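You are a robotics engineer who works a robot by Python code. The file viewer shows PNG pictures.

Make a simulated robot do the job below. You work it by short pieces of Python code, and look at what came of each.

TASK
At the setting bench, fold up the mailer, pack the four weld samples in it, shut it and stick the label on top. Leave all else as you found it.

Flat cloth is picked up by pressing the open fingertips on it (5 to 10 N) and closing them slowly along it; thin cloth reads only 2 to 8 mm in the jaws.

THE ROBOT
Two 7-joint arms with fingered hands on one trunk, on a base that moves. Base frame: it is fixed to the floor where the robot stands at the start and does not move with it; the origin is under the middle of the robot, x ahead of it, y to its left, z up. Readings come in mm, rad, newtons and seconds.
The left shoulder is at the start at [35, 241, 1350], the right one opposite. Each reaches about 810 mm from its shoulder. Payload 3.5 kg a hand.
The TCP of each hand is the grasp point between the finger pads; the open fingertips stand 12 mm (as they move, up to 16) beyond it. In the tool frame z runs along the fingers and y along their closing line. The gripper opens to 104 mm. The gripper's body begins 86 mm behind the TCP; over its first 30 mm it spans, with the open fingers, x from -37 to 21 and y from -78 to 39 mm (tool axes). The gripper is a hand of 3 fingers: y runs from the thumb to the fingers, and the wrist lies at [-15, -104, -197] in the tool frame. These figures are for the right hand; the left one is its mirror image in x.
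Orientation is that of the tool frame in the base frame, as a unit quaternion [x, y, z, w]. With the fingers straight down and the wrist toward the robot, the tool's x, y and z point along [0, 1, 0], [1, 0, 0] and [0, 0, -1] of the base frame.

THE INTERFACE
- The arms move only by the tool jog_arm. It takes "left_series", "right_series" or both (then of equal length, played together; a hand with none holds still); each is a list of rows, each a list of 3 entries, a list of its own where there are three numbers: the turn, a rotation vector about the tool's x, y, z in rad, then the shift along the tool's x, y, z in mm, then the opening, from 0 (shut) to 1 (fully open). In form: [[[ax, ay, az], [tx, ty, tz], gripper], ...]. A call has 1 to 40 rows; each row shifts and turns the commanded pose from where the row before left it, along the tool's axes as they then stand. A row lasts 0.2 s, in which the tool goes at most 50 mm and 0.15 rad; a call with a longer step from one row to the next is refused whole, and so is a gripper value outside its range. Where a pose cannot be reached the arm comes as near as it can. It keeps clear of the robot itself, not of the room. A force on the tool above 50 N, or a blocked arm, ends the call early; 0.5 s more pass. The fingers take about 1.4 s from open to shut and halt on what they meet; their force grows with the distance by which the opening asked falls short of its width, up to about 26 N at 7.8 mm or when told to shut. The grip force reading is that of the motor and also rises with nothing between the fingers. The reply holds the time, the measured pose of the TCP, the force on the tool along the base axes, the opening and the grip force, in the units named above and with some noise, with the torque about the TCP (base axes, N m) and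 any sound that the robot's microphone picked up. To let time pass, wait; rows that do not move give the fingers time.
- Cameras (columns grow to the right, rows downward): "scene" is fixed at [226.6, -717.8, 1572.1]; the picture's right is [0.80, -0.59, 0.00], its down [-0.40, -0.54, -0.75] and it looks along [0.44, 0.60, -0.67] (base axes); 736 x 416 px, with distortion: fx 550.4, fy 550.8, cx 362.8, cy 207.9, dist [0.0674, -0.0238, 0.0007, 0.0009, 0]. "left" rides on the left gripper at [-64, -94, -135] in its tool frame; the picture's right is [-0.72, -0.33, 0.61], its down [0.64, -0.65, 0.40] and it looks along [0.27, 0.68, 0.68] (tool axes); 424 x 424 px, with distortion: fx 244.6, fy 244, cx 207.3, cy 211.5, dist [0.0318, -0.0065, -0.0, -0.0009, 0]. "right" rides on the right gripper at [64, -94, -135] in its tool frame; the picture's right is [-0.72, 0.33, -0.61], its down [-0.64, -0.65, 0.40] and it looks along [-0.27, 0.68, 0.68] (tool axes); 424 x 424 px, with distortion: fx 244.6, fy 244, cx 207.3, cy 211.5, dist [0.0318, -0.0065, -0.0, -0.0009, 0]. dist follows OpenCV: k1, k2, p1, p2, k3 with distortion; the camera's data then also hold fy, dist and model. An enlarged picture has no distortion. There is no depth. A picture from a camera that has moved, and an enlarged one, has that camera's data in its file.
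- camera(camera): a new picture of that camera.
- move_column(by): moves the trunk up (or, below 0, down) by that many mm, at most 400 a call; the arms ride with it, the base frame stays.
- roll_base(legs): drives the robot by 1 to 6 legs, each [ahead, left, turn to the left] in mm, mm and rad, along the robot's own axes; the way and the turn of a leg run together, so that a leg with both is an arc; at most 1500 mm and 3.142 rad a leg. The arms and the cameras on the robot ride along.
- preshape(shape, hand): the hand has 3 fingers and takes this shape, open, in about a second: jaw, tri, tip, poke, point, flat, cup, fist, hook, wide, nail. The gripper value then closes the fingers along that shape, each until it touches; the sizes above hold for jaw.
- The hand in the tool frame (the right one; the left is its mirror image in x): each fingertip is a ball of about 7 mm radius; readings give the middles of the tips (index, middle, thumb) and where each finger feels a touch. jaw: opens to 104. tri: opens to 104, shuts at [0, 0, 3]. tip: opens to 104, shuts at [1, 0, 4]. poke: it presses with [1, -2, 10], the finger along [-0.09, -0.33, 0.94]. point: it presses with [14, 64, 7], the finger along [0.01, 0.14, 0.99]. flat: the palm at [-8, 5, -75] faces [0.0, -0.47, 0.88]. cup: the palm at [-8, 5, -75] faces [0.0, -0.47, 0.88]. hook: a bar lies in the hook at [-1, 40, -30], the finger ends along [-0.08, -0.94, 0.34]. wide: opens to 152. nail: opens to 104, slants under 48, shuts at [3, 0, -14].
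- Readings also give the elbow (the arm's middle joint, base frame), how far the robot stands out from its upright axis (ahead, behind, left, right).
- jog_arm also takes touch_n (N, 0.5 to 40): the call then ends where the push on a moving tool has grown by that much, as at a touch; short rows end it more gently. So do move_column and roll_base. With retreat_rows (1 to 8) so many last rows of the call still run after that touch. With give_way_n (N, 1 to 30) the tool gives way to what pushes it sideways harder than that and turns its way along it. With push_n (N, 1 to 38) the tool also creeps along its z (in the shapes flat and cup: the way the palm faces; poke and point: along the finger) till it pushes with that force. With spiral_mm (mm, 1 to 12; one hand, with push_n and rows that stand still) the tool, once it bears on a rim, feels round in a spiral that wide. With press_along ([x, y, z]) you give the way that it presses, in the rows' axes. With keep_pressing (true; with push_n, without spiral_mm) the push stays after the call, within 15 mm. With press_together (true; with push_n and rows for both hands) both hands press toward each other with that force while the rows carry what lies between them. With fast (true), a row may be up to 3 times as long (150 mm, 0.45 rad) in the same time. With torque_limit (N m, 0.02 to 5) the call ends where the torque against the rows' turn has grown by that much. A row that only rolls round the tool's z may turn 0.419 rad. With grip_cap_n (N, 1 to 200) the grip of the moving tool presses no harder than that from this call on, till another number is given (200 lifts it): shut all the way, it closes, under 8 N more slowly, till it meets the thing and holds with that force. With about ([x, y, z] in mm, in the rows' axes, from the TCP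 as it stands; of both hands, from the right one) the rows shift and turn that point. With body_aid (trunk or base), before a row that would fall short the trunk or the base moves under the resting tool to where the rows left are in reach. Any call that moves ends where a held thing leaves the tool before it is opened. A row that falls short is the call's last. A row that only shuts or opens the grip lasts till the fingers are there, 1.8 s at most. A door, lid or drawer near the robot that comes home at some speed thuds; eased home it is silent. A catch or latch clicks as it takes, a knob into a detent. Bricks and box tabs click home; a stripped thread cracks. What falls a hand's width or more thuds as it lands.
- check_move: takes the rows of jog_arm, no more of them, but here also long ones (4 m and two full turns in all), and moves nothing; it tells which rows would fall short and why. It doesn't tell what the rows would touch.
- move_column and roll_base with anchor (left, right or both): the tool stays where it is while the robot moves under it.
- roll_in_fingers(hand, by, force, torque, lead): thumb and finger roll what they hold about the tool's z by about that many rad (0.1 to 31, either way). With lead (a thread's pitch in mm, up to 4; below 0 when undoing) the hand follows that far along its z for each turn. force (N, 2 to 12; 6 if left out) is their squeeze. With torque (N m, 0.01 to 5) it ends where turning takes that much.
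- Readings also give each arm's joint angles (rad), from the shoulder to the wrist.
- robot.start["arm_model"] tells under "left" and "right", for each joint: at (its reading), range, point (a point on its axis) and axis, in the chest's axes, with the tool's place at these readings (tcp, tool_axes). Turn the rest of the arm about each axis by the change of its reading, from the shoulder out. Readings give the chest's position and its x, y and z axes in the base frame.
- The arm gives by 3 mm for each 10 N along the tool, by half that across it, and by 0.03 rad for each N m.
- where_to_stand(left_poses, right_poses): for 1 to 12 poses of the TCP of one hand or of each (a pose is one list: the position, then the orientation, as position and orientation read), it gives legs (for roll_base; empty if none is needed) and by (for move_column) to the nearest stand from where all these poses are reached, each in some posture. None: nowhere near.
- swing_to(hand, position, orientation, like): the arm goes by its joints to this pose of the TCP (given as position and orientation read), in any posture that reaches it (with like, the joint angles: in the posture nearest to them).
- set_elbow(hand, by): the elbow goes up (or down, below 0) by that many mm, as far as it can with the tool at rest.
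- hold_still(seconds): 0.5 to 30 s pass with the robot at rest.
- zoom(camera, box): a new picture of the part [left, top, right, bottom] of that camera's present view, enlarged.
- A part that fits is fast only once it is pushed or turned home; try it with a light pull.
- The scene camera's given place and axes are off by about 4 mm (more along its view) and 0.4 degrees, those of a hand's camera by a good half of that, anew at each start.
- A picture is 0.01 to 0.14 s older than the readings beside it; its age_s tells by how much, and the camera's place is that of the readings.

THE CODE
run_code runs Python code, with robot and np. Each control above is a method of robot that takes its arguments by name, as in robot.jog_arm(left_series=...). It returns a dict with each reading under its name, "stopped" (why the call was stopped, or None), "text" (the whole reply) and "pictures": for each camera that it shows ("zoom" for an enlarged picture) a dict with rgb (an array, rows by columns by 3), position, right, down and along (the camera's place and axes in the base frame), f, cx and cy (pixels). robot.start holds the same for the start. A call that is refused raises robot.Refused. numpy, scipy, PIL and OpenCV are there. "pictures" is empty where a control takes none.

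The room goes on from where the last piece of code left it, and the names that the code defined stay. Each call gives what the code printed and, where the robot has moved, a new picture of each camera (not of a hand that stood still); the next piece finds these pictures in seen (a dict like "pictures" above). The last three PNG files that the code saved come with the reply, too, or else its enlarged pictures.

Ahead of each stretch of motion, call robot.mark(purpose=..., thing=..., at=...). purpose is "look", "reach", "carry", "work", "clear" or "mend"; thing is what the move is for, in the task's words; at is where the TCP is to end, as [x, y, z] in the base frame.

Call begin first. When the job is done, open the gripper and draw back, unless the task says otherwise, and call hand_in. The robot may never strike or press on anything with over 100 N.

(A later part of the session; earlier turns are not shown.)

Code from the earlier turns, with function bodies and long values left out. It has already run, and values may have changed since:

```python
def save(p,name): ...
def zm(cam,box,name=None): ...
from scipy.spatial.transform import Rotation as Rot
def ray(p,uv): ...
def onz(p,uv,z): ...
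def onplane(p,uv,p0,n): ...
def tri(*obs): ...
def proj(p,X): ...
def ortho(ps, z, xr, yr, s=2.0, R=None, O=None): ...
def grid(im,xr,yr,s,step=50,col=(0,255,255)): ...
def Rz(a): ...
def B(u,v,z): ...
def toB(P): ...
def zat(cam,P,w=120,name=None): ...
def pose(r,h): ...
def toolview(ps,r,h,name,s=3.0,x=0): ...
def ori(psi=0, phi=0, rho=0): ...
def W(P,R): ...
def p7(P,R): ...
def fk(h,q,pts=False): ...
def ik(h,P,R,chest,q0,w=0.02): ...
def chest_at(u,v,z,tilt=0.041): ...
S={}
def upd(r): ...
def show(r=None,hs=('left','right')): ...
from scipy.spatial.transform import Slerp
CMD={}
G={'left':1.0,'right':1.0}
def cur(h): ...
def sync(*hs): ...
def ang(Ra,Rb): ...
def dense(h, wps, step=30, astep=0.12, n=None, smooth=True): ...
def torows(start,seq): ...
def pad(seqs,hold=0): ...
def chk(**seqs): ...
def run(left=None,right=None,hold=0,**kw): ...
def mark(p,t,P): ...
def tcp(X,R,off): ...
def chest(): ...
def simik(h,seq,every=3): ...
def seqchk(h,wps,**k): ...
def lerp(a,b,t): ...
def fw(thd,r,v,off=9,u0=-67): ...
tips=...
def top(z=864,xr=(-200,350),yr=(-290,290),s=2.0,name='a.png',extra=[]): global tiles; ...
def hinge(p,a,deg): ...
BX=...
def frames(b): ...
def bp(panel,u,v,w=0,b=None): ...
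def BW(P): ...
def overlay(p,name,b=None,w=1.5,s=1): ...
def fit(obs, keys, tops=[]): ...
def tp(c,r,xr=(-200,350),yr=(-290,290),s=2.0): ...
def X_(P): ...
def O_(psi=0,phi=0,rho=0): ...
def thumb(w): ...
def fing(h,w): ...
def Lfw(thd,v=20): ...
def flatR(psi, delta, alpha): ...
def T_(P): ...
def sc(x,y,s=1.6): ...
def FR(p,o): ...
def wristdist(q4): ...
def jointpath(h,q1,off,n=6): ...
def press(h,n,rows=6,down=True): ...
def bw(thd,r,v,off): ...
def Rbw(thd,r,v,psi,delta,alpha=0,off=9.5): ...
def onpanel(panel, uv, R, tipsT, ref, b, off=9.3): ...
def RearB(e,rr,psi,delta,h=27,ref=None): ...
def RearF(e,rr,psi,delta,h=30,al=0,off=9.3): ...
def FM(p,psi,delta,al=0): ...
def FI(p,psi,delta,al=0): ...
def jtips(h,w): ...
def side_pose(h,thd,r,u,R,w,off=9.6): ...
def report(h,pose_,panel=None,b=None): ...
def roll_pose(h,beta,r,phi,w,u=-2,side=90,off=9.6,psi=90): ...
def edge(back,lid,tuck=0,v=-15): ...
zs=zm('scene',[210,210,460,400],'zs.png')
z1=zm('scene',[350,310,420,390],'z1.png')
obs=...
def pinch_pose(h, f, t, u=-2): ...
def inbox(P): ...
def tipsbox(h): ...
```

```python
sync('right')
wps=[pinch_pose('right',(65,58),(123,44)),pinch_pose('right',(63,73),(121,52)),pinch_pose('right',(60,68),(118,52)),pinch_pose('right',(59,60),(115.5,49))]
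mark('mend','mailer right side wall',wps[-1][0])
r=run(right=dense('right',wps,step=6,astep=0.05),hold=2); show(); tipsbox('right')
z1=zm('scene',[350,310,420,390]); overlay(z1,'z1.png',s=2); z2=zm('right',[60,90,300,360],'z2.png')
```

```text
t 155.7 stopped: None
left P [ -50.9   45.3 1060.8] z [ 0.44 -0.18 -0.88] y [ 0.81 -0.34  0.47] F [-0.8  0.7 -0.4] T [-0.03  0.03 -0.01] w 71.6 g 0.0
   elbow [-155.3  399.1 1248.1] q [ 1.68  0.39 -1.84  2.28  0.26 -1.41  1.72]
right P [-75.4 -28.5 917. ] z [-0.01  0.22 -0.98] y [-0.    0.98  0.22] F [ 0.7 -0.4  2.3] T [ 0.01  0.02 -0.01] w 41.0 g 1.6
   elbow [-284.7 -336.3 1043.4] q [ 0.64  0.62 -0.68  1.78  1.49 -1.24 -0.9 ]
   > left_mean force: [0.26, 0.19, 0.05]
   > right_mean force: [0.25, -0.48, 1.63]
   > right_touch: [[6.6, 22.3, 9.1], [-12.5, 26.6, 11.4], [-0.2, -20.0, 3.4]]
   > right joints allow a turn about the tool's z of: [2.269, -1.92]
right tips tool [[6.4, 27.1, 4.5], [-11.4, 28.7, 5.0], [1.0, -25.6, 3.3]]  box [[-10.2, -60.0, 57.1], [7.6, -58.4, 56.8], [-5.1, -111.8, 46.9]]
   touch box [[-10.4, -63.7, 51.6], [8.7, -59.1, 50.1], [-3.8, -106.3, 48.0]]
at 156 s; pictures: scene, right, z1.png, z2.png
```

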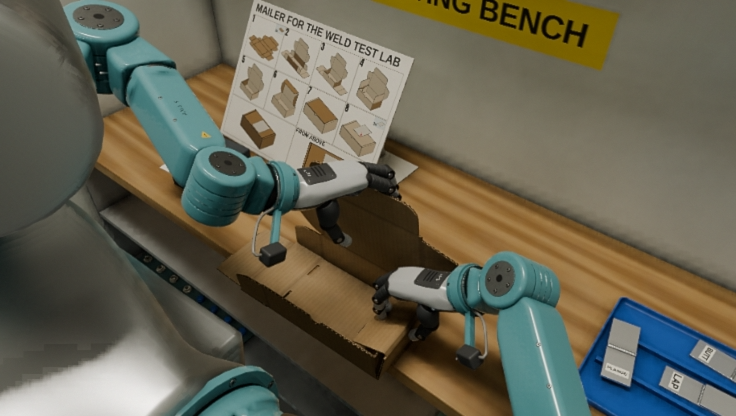

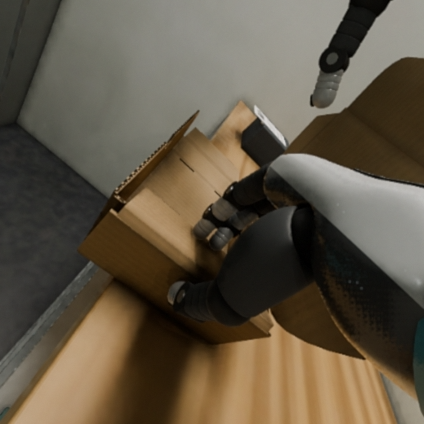

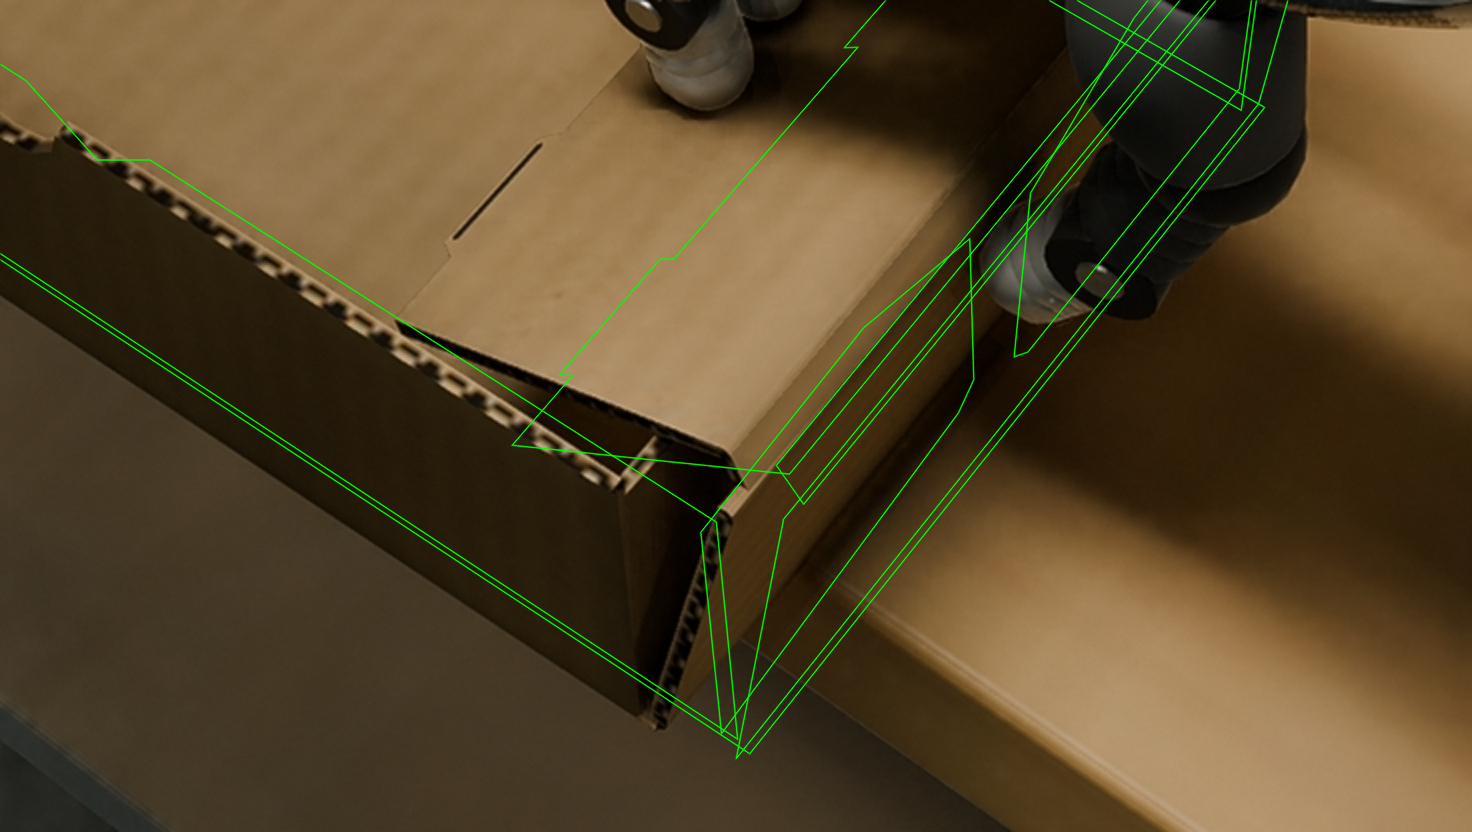

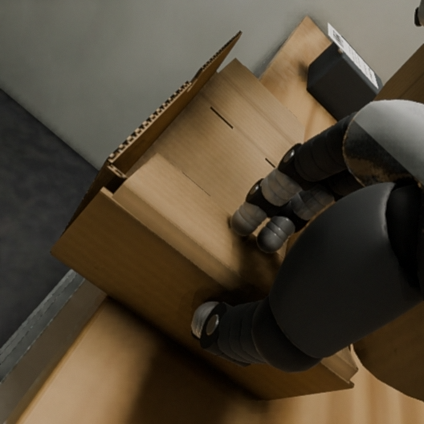

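```python
zs=zm('scene',[210,210,460,400],'zs.png'); zl=zm('left',[80,120,380,420],'zl.png'); zt=zm('scene',[330,150,490,280],'zt.png')
tipsbox('left')
```

```text
left tips tool [[-6.7, 42.0, 3.9], [10.7, 42.5, 4.3], [-0.3, -42.6, 3.3]]  box [[54.3, -35.5, 215.7], [61.8, -19.8, 215.7], [-11.9, 0.2, 176.4]]
at 156 s; pictures: zs.png, zl.png, zt.png
```

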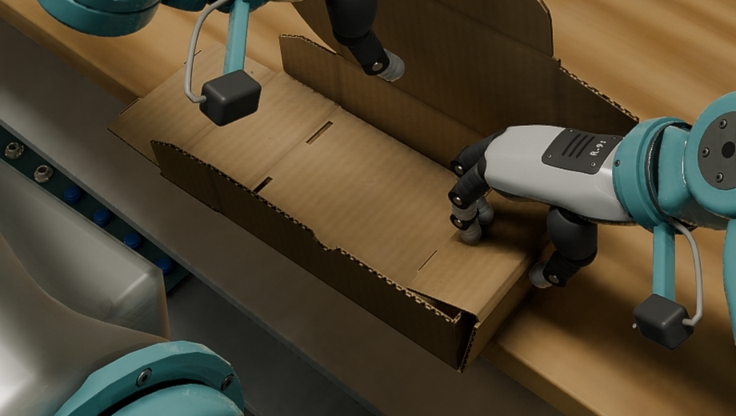

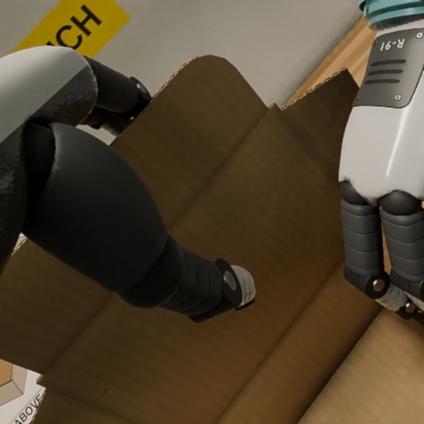

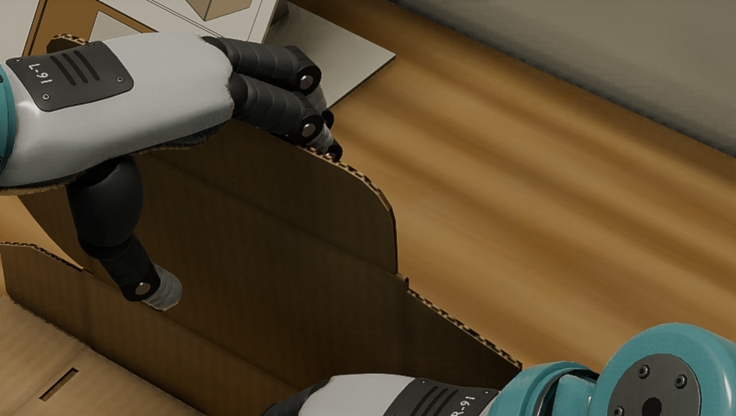

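```python
obs=[(zs,(107,128),'inL',(-61,238.5,0)),(zs,(331,122),'floor',(49,101.5,1.5)),(zs,(307,144),'floor',(21,101.5,1.5)),
(zs,(279,35),'earBL',(112,167,0)),(zs,(301,35),'earBL',(125,142,0)),(zs,(151,141),'earFL',(-112,167,0)),(zs,(167,143),'earFL',(-125,142,0)),
(z1,sc(618,487,2),'front',(-129.5,-105,0)),(z1,sc(657,724,2),'sideR',(-68,-108,0)),(z1,sc(726,514,2),'sideR',(-68,-171,0)),(z1,sc(727,451,2),'topR',(-64,-177.5,-1.5)),(z1,sc(66,130,2),'front',(-129.5,-11,0)),(z1,sc(397,320,2),'inR',(-61,-238.5,-1.5)),
(zt,(406,279),'lid',(259.5,-97.5,0)),(zt,(519,363),'wingR',(234,-151,0)),(zt,(392,210),'tuck',(296,-92.5,0)),(zt,(352,168),'tuck',(317,-71,0)),(zl,(275,104),'lid',(259.5,-97.5,1.5)),(zl,(193,57),'tuck',(317,-71,0)),(zl,(349,69),'wingR',(234,-151,0))]
fit(obs,['u','v','yaw','front','back','lid','tuck','wingR','sideR','topR','inR'])
tipsbox('left'); tipsbox('right')
Ft=frames(BX)['tuck']; print('tuck dir',Ft[:3,0],inbox(bp('tuck',317,0)),inbox(bp('tuck',292,-25)))
```

```text
{'u': -75.4, 'v': 71.6, 'yaw': 0.5, 'front': 83.6, 'back': 91.1, 'lid': 7.8, 'tuck': 2.8, 'wingR': -1.6, 'sideR': 81.0, 'topR': 43.6, 'inR': 79.7} rms 1.24 max 6.42
left tips tool [[-6.7, 42.0, 3.9], [10.7, 42.5, 4.3], [-0.3, -42.6, 3.3]]  box [[57.4, -48.1, 215.7], [64.8, -32.4, 215.7], [-8.8, -12.4, 176.4]]
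right tips tool [[6.4, 27.1, 4.5], [-11.4, 28.7, 5.0], [1.0, -25.6, 3.3]]  box [[-7.1, -72.6, 57.1], [10.7, -71.0, 56.8], [-2.0, -124.3, 46.9]]
   touch box [[-7.4, -76.3, 51.6], [11.7, -71.7, 50.1], [-0.8, -118.9, 48.0]]
tuck dir [-0.2 -0.   1. ] [ 33.8   0.  247.2] [ 38.9 -25.  222.7]
at 156 s; pictures: none, as the robot has not moved
```

```python
sync('left'); PL,RL_=CMD['left']
f0=PL+RL_@fing('left',71)
Rp=O_(0,11,0); Pp=bp('tuck',292,-28); f1=Pp+Rp@fing('left',3)
seq=[]
sl_=Slerp([0,1],Rot.from_matrix([RL_,Rp]))
for s in np.linspace(0,1,10)[1:]:
    R=sl_(s).as_matrix(); w=71+(3-71)*s
    seq.append((f0+(f1-f0)*s-R@fing('left',w),R,w/104))
seq+=[(seq[-1][0],Rp,0.0)]*2
chk(left=seq)
mark('reach','mailer tuck flap',Pp)
r=run(left=seq); show(); tipsbox('left')
zs=zm('scene',[210,210,460,400]); overlay(zs,'zs.png',s=2)
```

```text
check 11 rows: every row is in reach
left fingertips at the last pose, as now bent (base frame): [[618.0, -273.0, 1089.0], [613.0, -256.0, 1089.0], [536.0, -291.0, 1074.0]]
t 159.0 stopped: None
left P [ -36.3   45.1 1083.9] z [ 0.2   0.   -0.98] y [0.98 0.   0.2 ] F [1.  1.8 2.2] T [ 0.02 -0.06 -0.12] w 7.5 g 25.9
   elbow [-145.2  337.5 1269.8] q [ 1.73  0.18 -1.6   2.    0.8  -1.71  1.75]
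right P [-75.4 -28.4 916.8] z [-0.    0.22 -0.98] y [-0.01  0.98  0.22] F [ 0.8 -1.9  0.2] T [-0.01 -0.03  0.04] w 42.5 g 0.8
   elbow [-282. -334. 1041.] q [ 0.64  0.62 -0.68  1.78  1.49 -1.24 -0.9 ]
   > left_mean force: [-0.38, 1.39, 1.18]
   > left_touch: [[-5.9, 7.8, -0.4], [14.9, 2.7, 3.7], [0.8, 3.2, 0.7]]
   > right_mean force: [0.3, -0.93, 0.81]
   > right_touch: [-, [-15.0, 29.5, 12.8], [1.7, -21.3, 3.9]]
   > left joints allow a turn about the tool's z of: [4.189, -1.571]
left tips tool [[-5.5, 13.2, 1.0], [15.2, 6.9, 3.8], [0.0, -1.3, -0.1]]  box [[52.1, -32.4, 224.1], [46.5, -11.6, 220.1], [37.7, -26.8, 222.3]]
   touch box [[46.5, -32.8, 224.4], [42.4, -11.9, 219.4], [42.2, -26.0, 222.4]]
at 159 s; pictures: scene, left, zs.png
```

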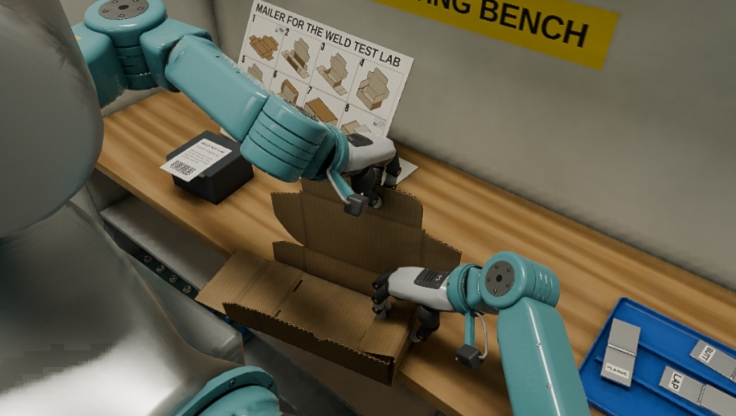

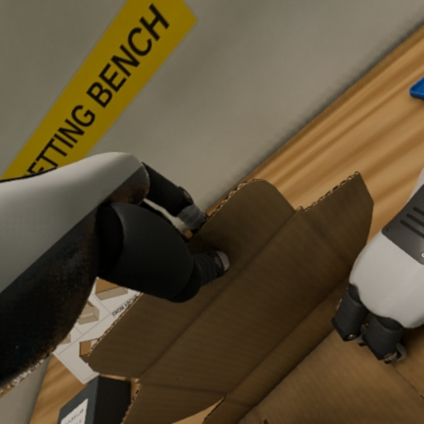

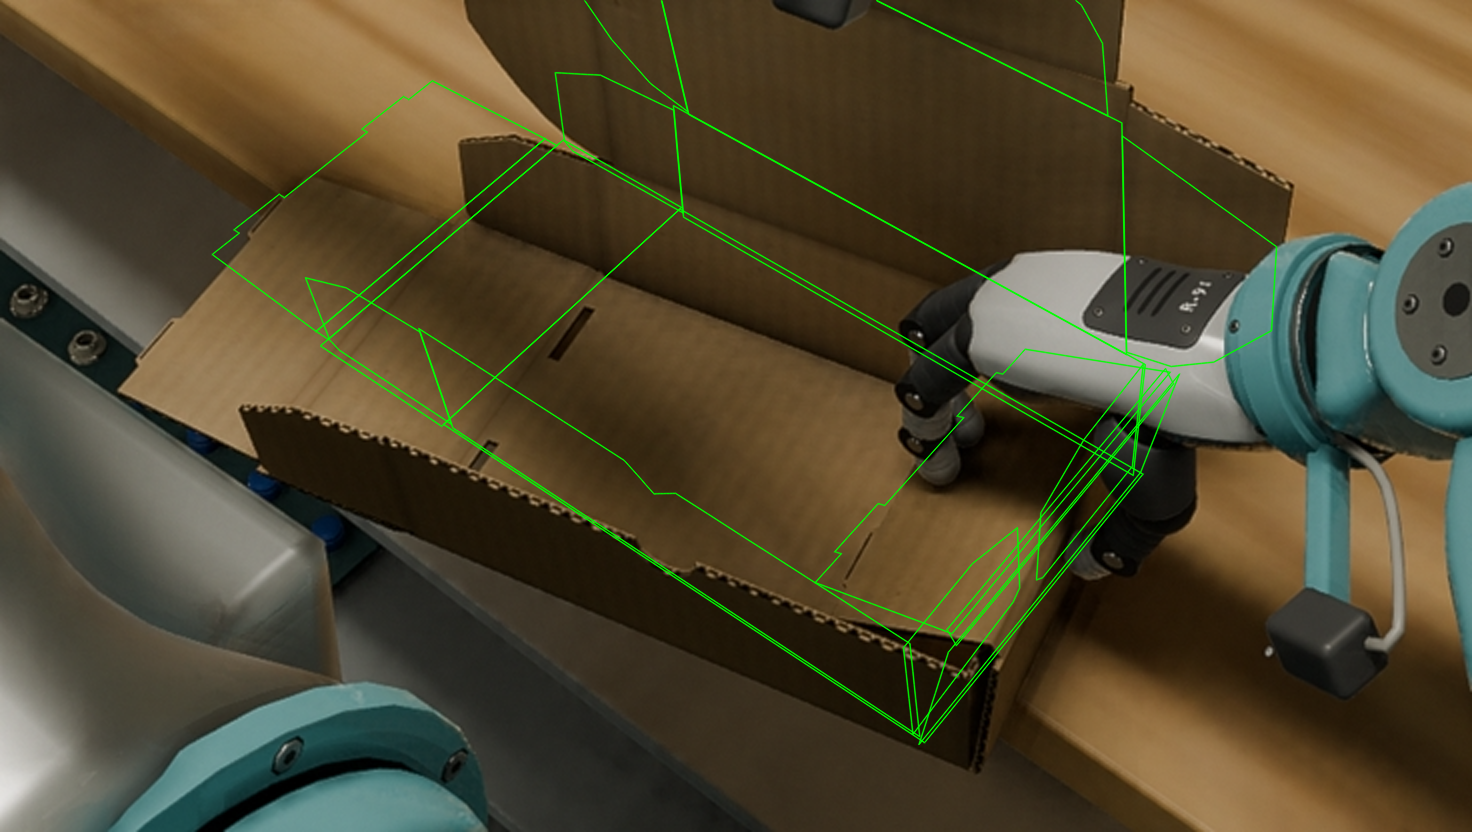

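```python
z1=zm('scene',[350,315,420,395],'z1.png'); zr=zm('right',[40,90,320,370],'zr.png'); zl=zm('left',[60,130,424,424],'zl.png')
tipsbox('right')
```

```text
right tips tool [[6.2, 27.7, 4.0], [-10.9, 30.0, 4.1], [-0.2, -28.5, 3.2]]  box [[-6.9, -72.0, 57.5], [10.2, -69.8, 57.8], [-0.7, -127.1, 46.1]]
   touch box [None, [14.2, -68.4, 49.2], [-2.6, -119.9, 47.0]]
at 159 s; pictures: z1.png, zr.png, zl.png
```

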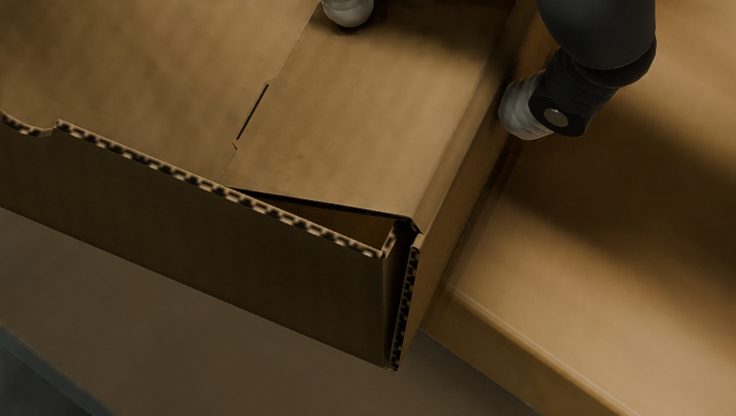

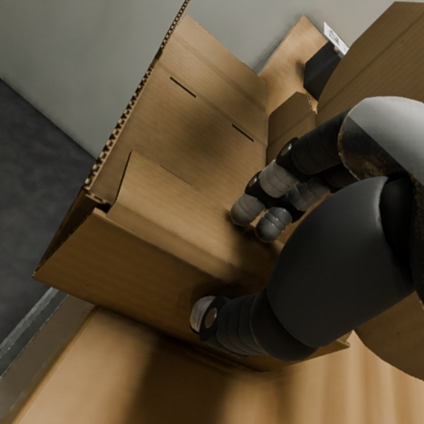

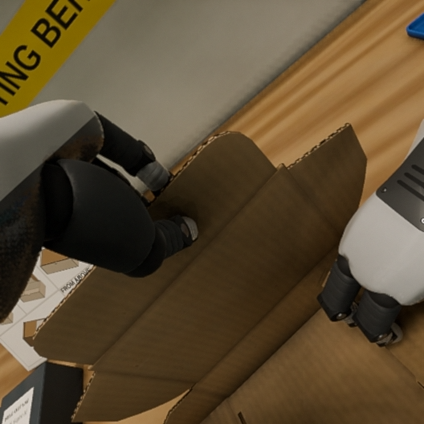

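```python
S2=lambda x,y: sc(x,y,2)
obs=[(zs,S2(119,391),'inL',(-61,238.5,0)),(zs,S2(589,308),'floor',(49,101.5,1.5)),(zs,S2(553,360),'floor',(21,101.5,1.5)),
(zs,S2(460,143),'earBL',(112,167,0)),(zs,S2(513,137),'earBL',(125,142,0)),(zs,S2(241,408),'earFL',(-112,167,0)),(zs,S2(283,409),'earFL',(-125,142,0)),(zs,S2(1130,87),'lid',(259.5,-97.5,0)),(zs,S2(1291,185),'wingR',(234,-151,0)),
(z1,(380,254),'front',(-129.5,-105,0)),(z1,(393,368),'sideR',(-68,-108,0)),(z1,(415,250),'sideR',(-68,-171,0)),(z1,(411,217),'topR',(-64,-177.5,-1.5)),(z1,(59,123),'front',(-129.5,-11,0)),(z1,(268,84),'inR',(-23,-241.5,-1.5)),(z1,(237,139),'inR',(-47,-241.5,-1.5)),
(zr,(33,276),'sideR',(-68,-108,-1.5)),(zr,(97,208),'sideR',(-68,-171,0)),(zr,(349,346),'sideR',(68,-171,-1.5)),(zr,(132,151),'inR',(-61,-238.5,-1.5)),(zr,(170,77),'floor',(-49,101.5,1.5)),(zr,(253,141),'floor',(49,101.5,1.5)),
(zl,(282,166),'lid',(259.5,-97.5,1.5)),(zl,(349,125),'wingR',(234,-151,0)),(zl,(222,132),'tuck',(317,-71,0)),(zl,(91,368),'lid',(259.5,97.5,1.5))]
fit(obs,['u','v','z','yaw','pitch','roll','front','back','lid','tuck','wingR','sideR','topR','inR'])
overlay(zs,'zs.png',s=2); overlay(zr,'zr.png',s=2)
tipsbox('left'); tipsbox('right')
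```

```text
{'u': -96.5, 'v': 62.8, 'z': 862.8, 'yaw': 12.3, 'pitch': -0.5, 'roll': 0.9, 'front': 82.4, 'back': 89.2, 'lid': 4.8, 'tuck': 5.2, 'wingR': -3.8, 'sideR': 87.3, 'topR': 39.7, 'inR': 80.1} rms 1.46 max 8.32
left tips tool [[-5.5, 13.2, 1.0], [15.2, 6.9, 3.8], [0.0, -1.3, -0.1]]  box [[64.9, -34.9, 223.8], [63.8, -13.5, 219.5], [52.0, -26.5, 221.8]]
   touch box [[59.4, -34.1, 224.0], [59.7, -12.9, 218.7], [56.6, -26.7, 221.9]]
right tips tool [[6.2, 27.7, 4.0], [-10.9, 30.0, 4.1], [-0.2, -28.5, 3.2]]  box [[0.5, -64.1, 57.0], [17.6, -65.5, 57.6], [-4.6, -119.5, 46.5]]
   touch box [None, [22.0, -65.1, 49.0], [-5.0, -112.1, 47.3]]
at 159 s; pictures: zs.png, zr.png
```

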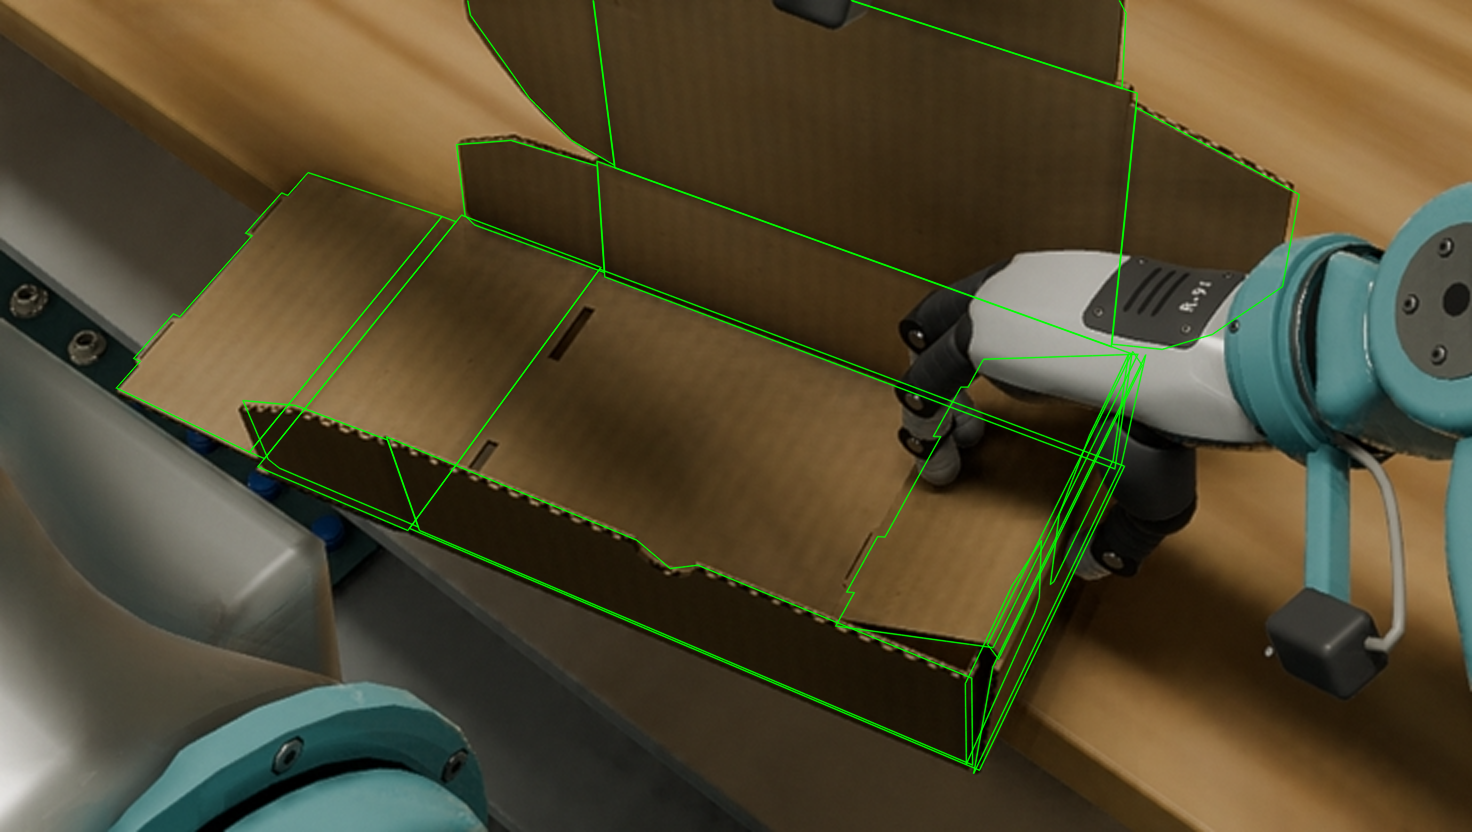

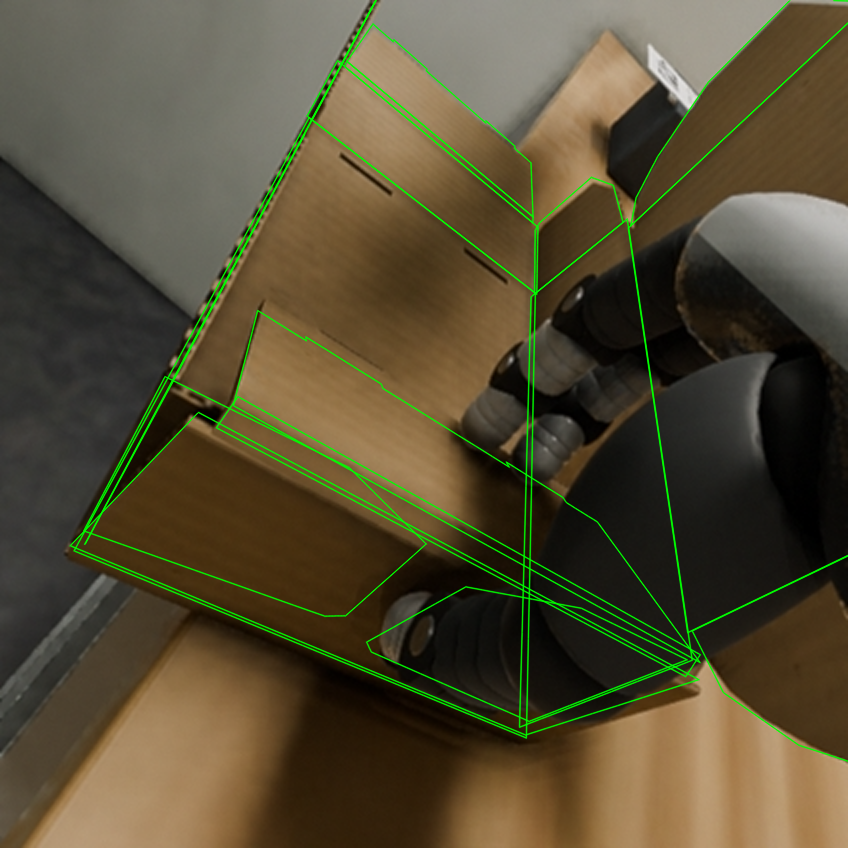

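```python
BX.update(z=861.4,pitch=0,roll=0)
sync('right'); G['right']=43/104
wps=[pinch_pose('right',(61,57),(115.5,48),u=0),pinch_pose('right',(62,50),(115,44),u=0)]
for p in wps: print(p[0],p[2])
mark('work','mailer right side wall',wps[-1][0])
r=run(right=dense('right',wps,step=4,astep=0.045),hold=2,touch_n=12); show(); tipsbox('right')
z1=zm('scene',[350,315,420,395]); overlay(z1,'z1.png',s=2); zr=zm('right',[40,90,320,370],'zr.png')
```

```text
[-80.  -24.2 917.2] 40.63812089490373
[-80.  -24.3 911.7] 38.738541412378346
t 161.3 stopped: None
left P [ -36.7   44.1 1087.4] z [ 0.2   0.   -0.98] y [0.98 0.   0.2 ] F [0.2 2.5 3.7] T [ 0.1  -0.04 -0.1 ] w 6.2 g 26.1
   elbow [-142.2  337.  1270.4] q [ 1.74  0.18 -1.6   2.    0.8  -1.71  1.75]
right P [-81.3 -25.2 914.4] z [-0.03  0.13 -0.99] y [-0.21  0.97  0.13] F [ 0.4 -1.7  2.4] T [ 0.01  0.03 -0.01] w 38.9 g 1.6
   elbow [-255.3 -318.  1050.9] q [ 0.75  0.56 -0.76  1.69  1.51 -1.39 -1.03]
   > left_mean force: [-0.83, 2.53, 3.69]
   > left_touch: [[-6.6, 7.5, -0.5], [10.4, 3.9, 4.7], [0.1, 2.9, 2.1]]
   > right_mean force: [1.23, -3.1, 3.31]
   > right_touch: [[5.9, 21.2, 8.1], -, [-2.1, -21.7, 3.5]]
   > right joints allow a turn about the tool's z of: [2.443, -1.571]
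right tips tool [[6.9, 25.4, 4.2], [-11.1, 28.4, 4.2], [-0.8, -27.6, 2.6]]  box [[-10.7, -63.5, 52.2], [7.3, -60.6, 52.6], [-3.1, -116.3, 46.8]]
   touch box [[-9.7, -67.2, 47.8], None, [-1.8, -110.3, 46.6]]
at 161 s; pictures: scene, right, z1.png, zr.png
```

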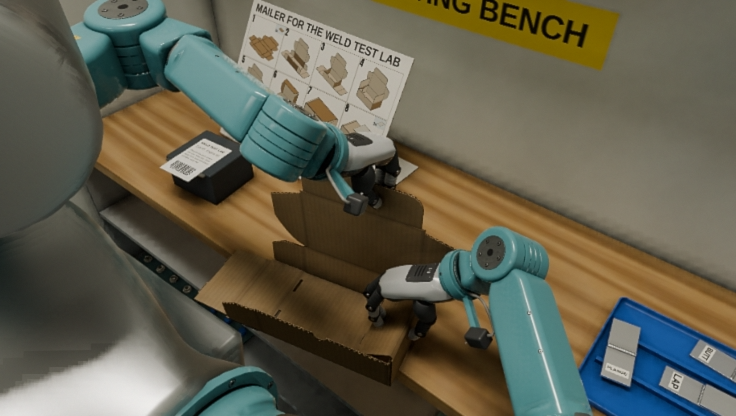

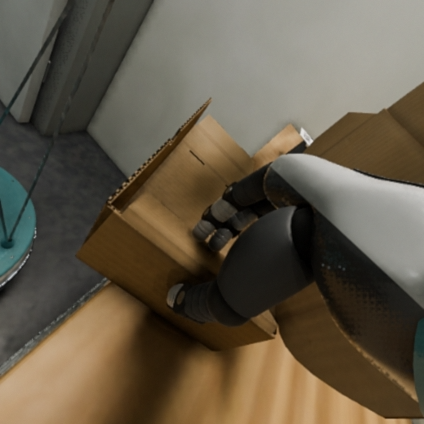

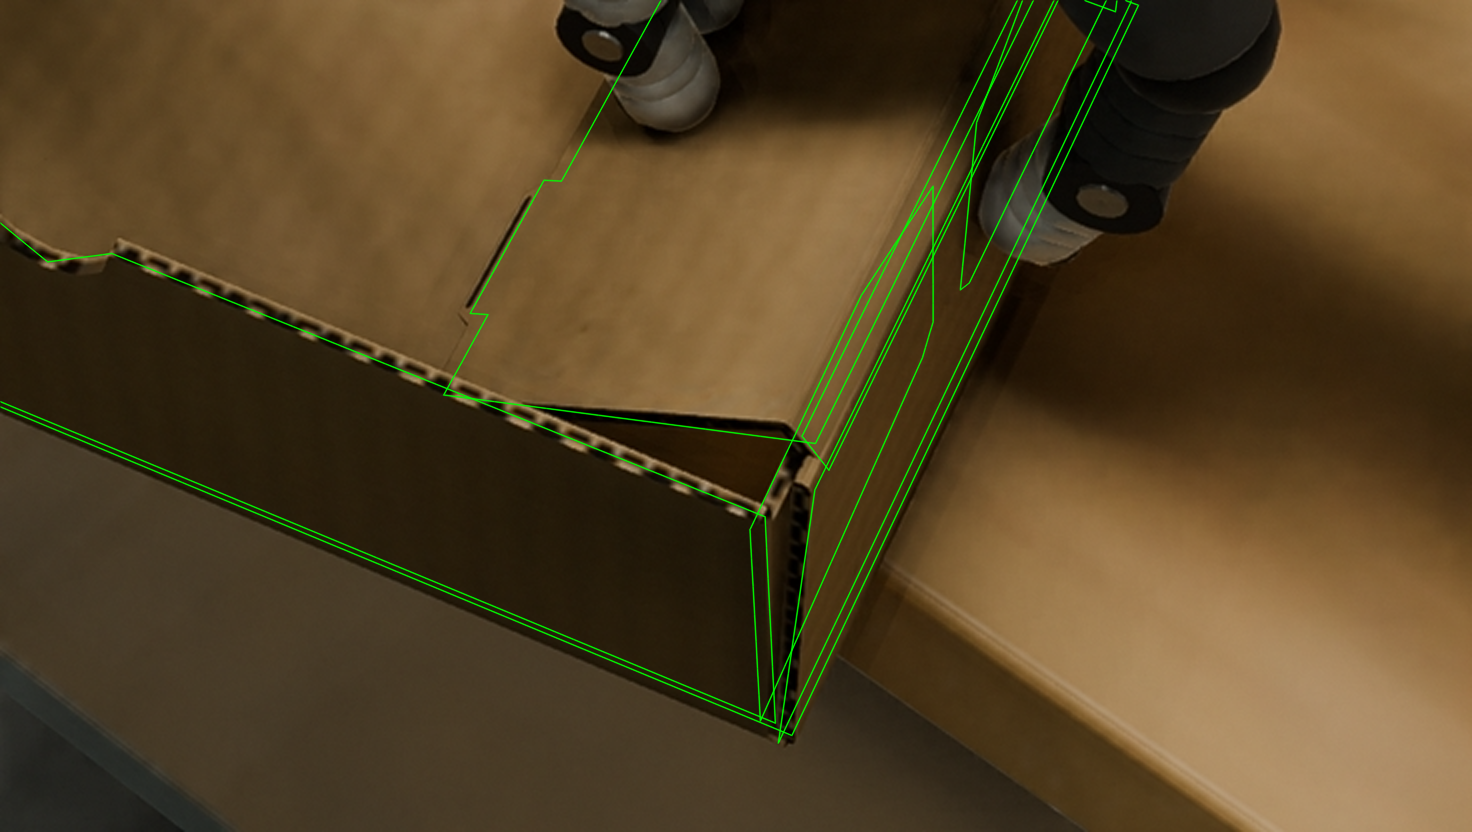

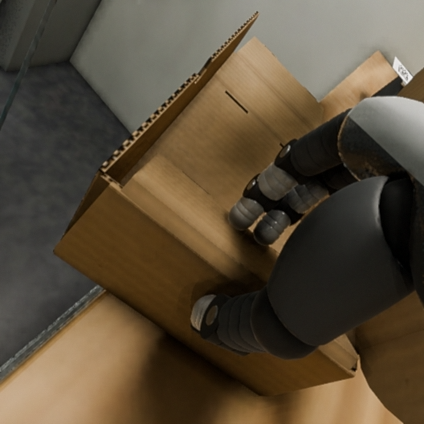

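```python
wps=[pinch_pose('right',(65,43),(115.3,40),u=0),pinch_pose('right',(73,33),(115.3,32),u=0),pinch_pose('right',(84,25),(115.5,25),u=0)]
mark('work','mailer right side wall',wps[-1][0])
r=run(right=dense('right',wps,step=3.5,astep=0.04),hold=2,touch_n=16); show(); tipsbox('right')
if r['stopped']: G['right']=r['right_gripper_width']/104
z1=zm('scene',[350,315,420,395]); overlay(z1,'z1.png',s=2); zl=zm('left',[270,250,424,404],'zl.png')
```

```text
t 163.8 stopped: None
left P [ -36.6   44.2 1087.4] z [ 0.19  0.   -0.98] y [ 0.98 -0.    0.19] F [-0.1  1.2  2.9] T [ 0.02 -0.01 -0.09] w 6.1 g 26.2
   elbow [-142.2  337.  1270.4] q [ 1.74  0.19 -1.6   2.    0.8  -1.71  1.75]
right P [-77.8 -35.3 893. ] z [-0.    0.04 -1.  ] y [-0.21  0.98  0.04] F [ 0.2 -0.1  2. ] T [ 0.01 -0.03 -0.01] w 19.2 g 6.7
   elbow [-254.9 -317.4 1050.7] q [ 0.76  0.56 -0.81  1.68  1.43 -1.4  -1.02]
   > left_mean force: [-0.55, 1.85, 3.46]
   > left_touch: [[-6.1, 7.5, 0.3], [11.1, 3.6, 3.9], [0.9, 2.3, 2.2]]
   > right_mean force: [0.13, -3.82, 7.46]
   > right_touch: [[6.3, 8.1, 2.1], -, [-1.8, -7.1, 1.9]]
   > right joints allow a turn about the tool's z of: [2.618, -1.571]
right tips tool [[4.8, 12.3, 1.7], [-11.4, 15.5, 1.4], [-1.4, -12.8, 1.4]]  box [[-7.4, -87.5, 30.4], [8.8, -84.3, 30.9], [-1.2, -112.6, 29.7]]
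   touch box [[-8.9, -91.6, 29.8], None, [-0.8, -106.8, 29.4]]
at 164 s; pictures: scene, right, z1.png, zl.png
```

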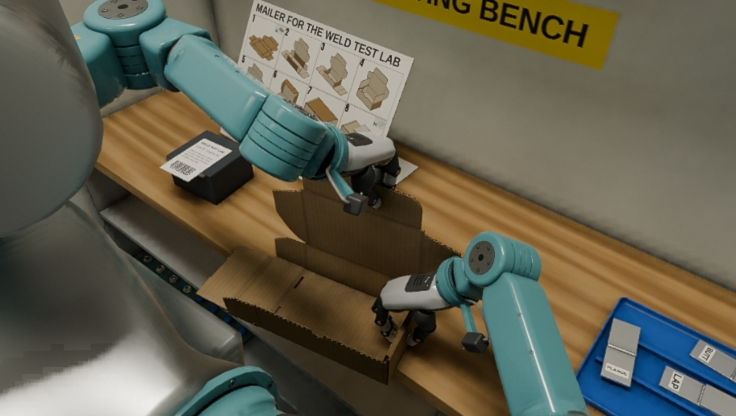

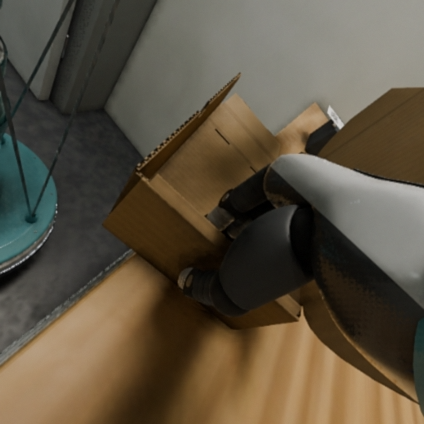

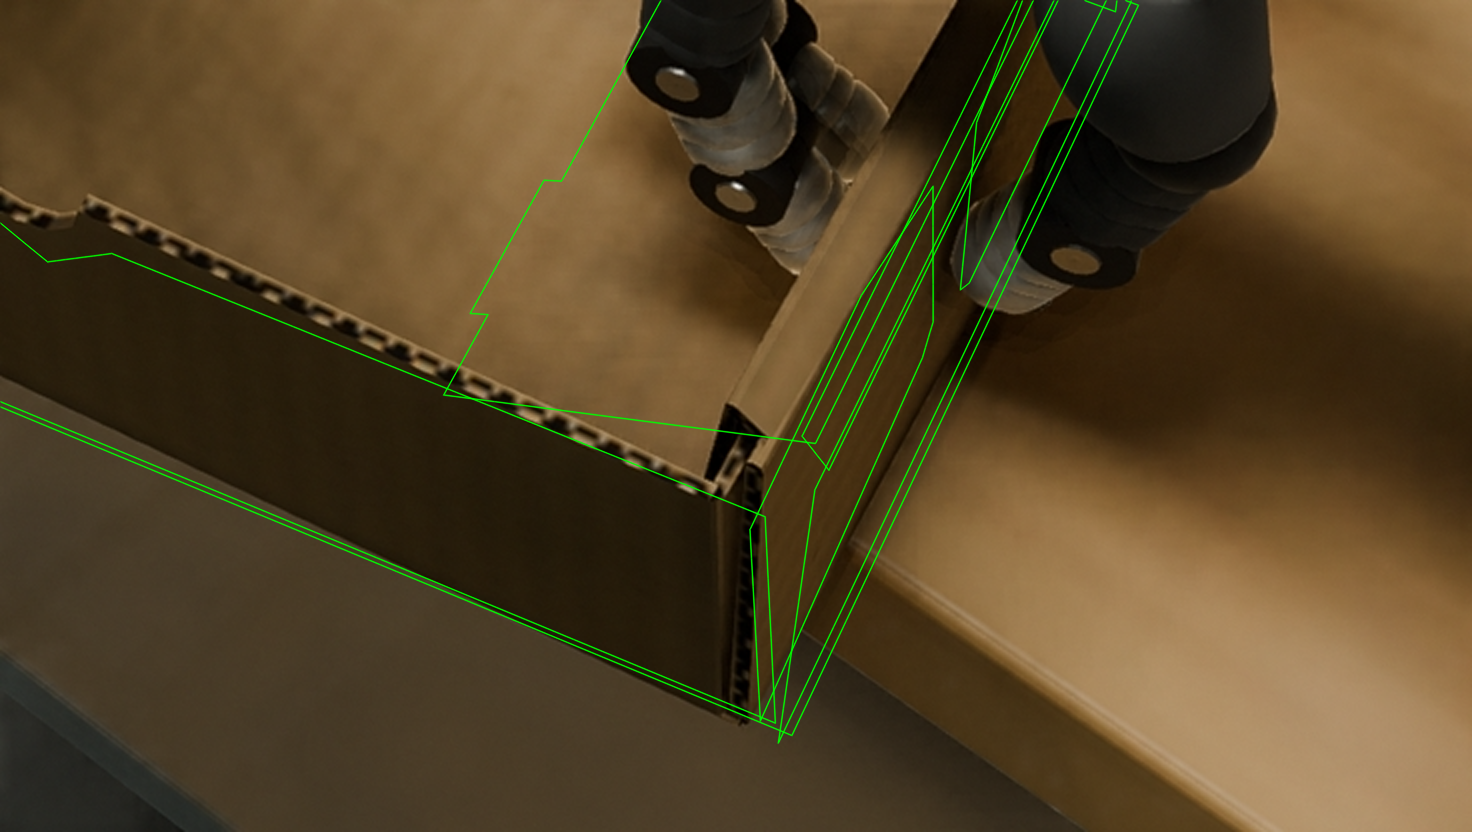

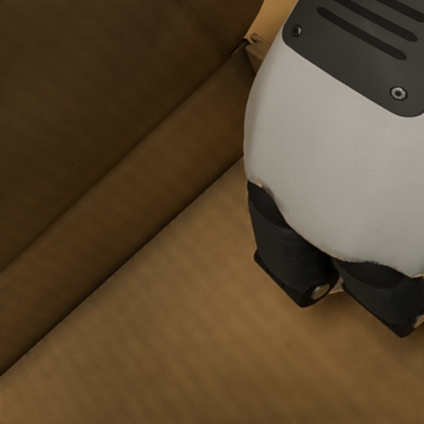

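```python
PR,RR_=CMD['right']; print(PR,cur('right')[0])
seq=[(PR,RR_,8/104),(PR,RR_,0.0),(PR,RR_,0.0),(PR,RR_,0.0)]
mark('work','mailer right side wall',PR)
r=run(right=seq); show(); tipsbox('right')
z1=zm('scene',[350,315,420,395],'z1.png'); zr=zm('right',[90,130,200,240],'zr.png')
```

```text
[-77.6 -35.  889.7] [-77.8 -35.3 893. ]
t 165.0 stopped: None
left P [ -36.5   43.8 1087.9] z [ 0.2   0.   -0.98] y [0.98 0.   0.2 ] F [-0.4  2.3  4.2] T [ 0.06 -0.02 -0.1 ] w 6.1 g 25.8
   elbow [-142.2  337.  1270.4] q [ 1.74  0.19 -1.6   2.    0.8  -1.71  1.75]
right P [-78.5 -37.  891. ] z [-0.    0.04 -1.  ] y [-0.21  0.98  0.04] F [ 2.  -2.9  0.1] T [ 0.   -0.02 -0.1 ] w 11.2 g 26.4
   elbow [-254.9 -317.4 1050.7] q [ 0.75  0.56 -0.81  1.67  1.42 -1.39 -1.02]
   > left_mean force: [-1.02, 2.15, 4.23]
   > left_touch: [[-5.7, 6.4, -0.1], [9.2, 3.8, 4.1], [-0.2, 1.6, 2.2]]
   > right_mean force: [1.97, -2.92, 0.84]
   > right_touch: [[7.6, 4.6, 3.0], [-11.2, 3.7, 0.0], [-1.1, -4.5, 0.7]]
   > right joints allow a turn about the tool's z of: [2.618, -1.571]
right tips tool [[5.9, 8.7, 3.3], [-11.1, 9.2, 1.1], [-1.1, -8.8, 0.8]]  box [[-9.5, -92.5, 26.6], [7.5, -92.1, 28.9], [-2.6, -110.1, 28.5]]
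   touch box [[-11.2, -96.6, 26.7], [7.6, -97.7, 29.8], [-2.6, -105.8, 28.7]]
at 165 s; pictures: scene, right, z1.png, zr.png
```

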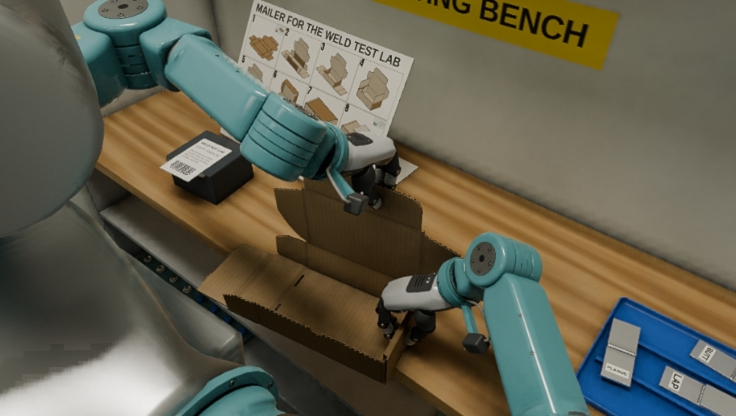

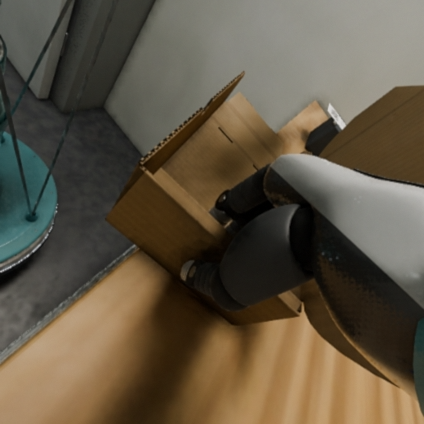

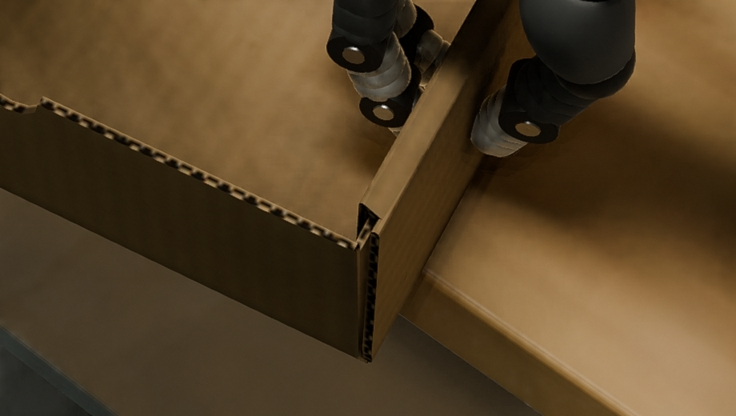

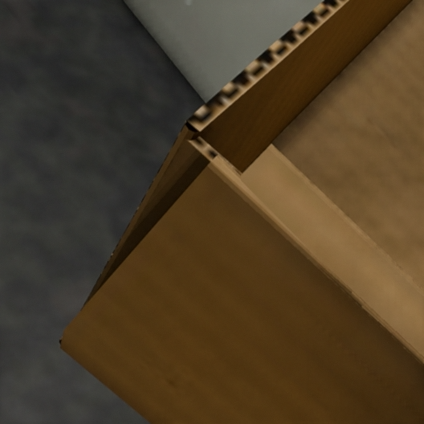

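```python
PR,RR_=CMD['right']
seq=[(PR+[0,0,-2.0*k],RR_,0.0) for k in range(1,8)]
mark('work','mailer right side wall',seq[-1][0])
r=run(right=seq,hold=2); show(); tipsbox('right')
z1=zm('scene',[350,315,420,395],'z1.png'); zr=zm('right',[90,130,200,240],'zr.png')
```

```text
t 166.9 stopped: None
left P [ -37.8   44.8 1087.4] z [ 0.2   0.   -0.98] y [0.98 0.   0.2 ] F [0.6 3.3 3. ] T [ 0.01 -0.01 -0.14] w 5.6 g 25.7
   elbow [-144.2  337.2 1268. ] q [ 1.74  0.19 -1.6   2.    0.8  -1.71  1.75]
right P [-75.7 -36.  890.9] z [ 0.    0.04 -1.  ] y [-0.21  0.98  0.04] F [-0.5 -9.  25.5] T [-0.02  0.03 -0.05] w 11.5 g 26.2
   elbow [-257.  -316.2 1050.6] q [ 0.75  0.56 -0.81  1.67  1.42 -1.38 -1.03]
   > left_mean force: [-0.99, 2.6, 3.41]
   > left_touch: [[-5.2, 7.4, -0.1], [11.1, 3.4, 3.9], [0.9, 2.9, 2.4]]
   > right_mean force: [2.46, -8.4, 25.47]
   > right_touch: [[7.8, 5.6, 2.9], [-10.7, 4.3, 1.6], [-0.7, -4.6, 0.8]]
   > right joints allow a turn about the tool's z of: [2.618, -1.571]
right tips tool [[5.9, 8.7, 3.3], [-10.7, 9.0, 1.1], [-0.2, -9.1, 0.5]]  box [[-6.5, -92.1, 26.5], [10.1, -92.0, 28.9], [-0.5, -110.1, 28.6]]
   touch box [[-8.4, -95.2, 26.8], [10.1, -96.7, 28.2], [0.0, -105.6, 28.5]]
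at 167 s; pictures: scene, z1.png, zr.png
```

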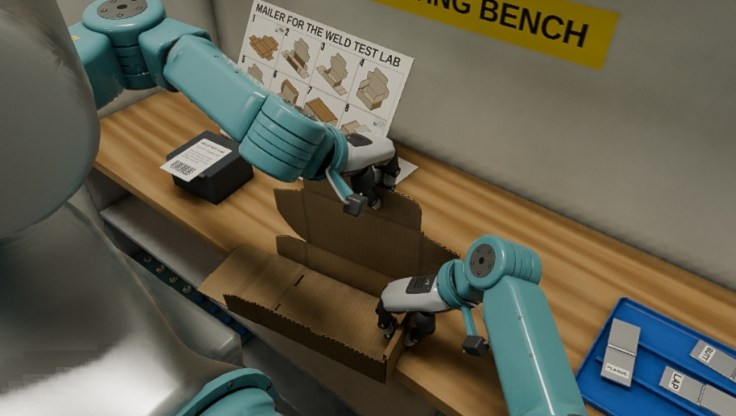

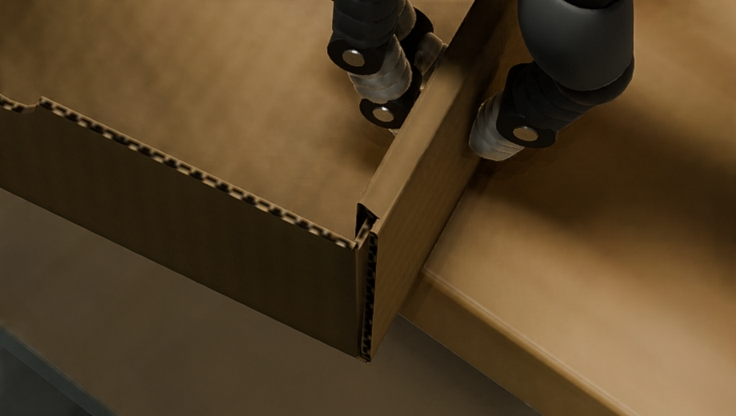

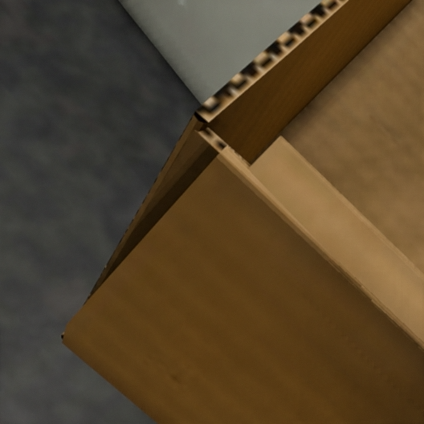

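```python
zs=zm('scene',[190,210,460,400],'zs.png'); zl=zm('left',[60,130,424,424],'zl.png')
```

```text
at 167 s; pictures: zs.png, zl.png
```

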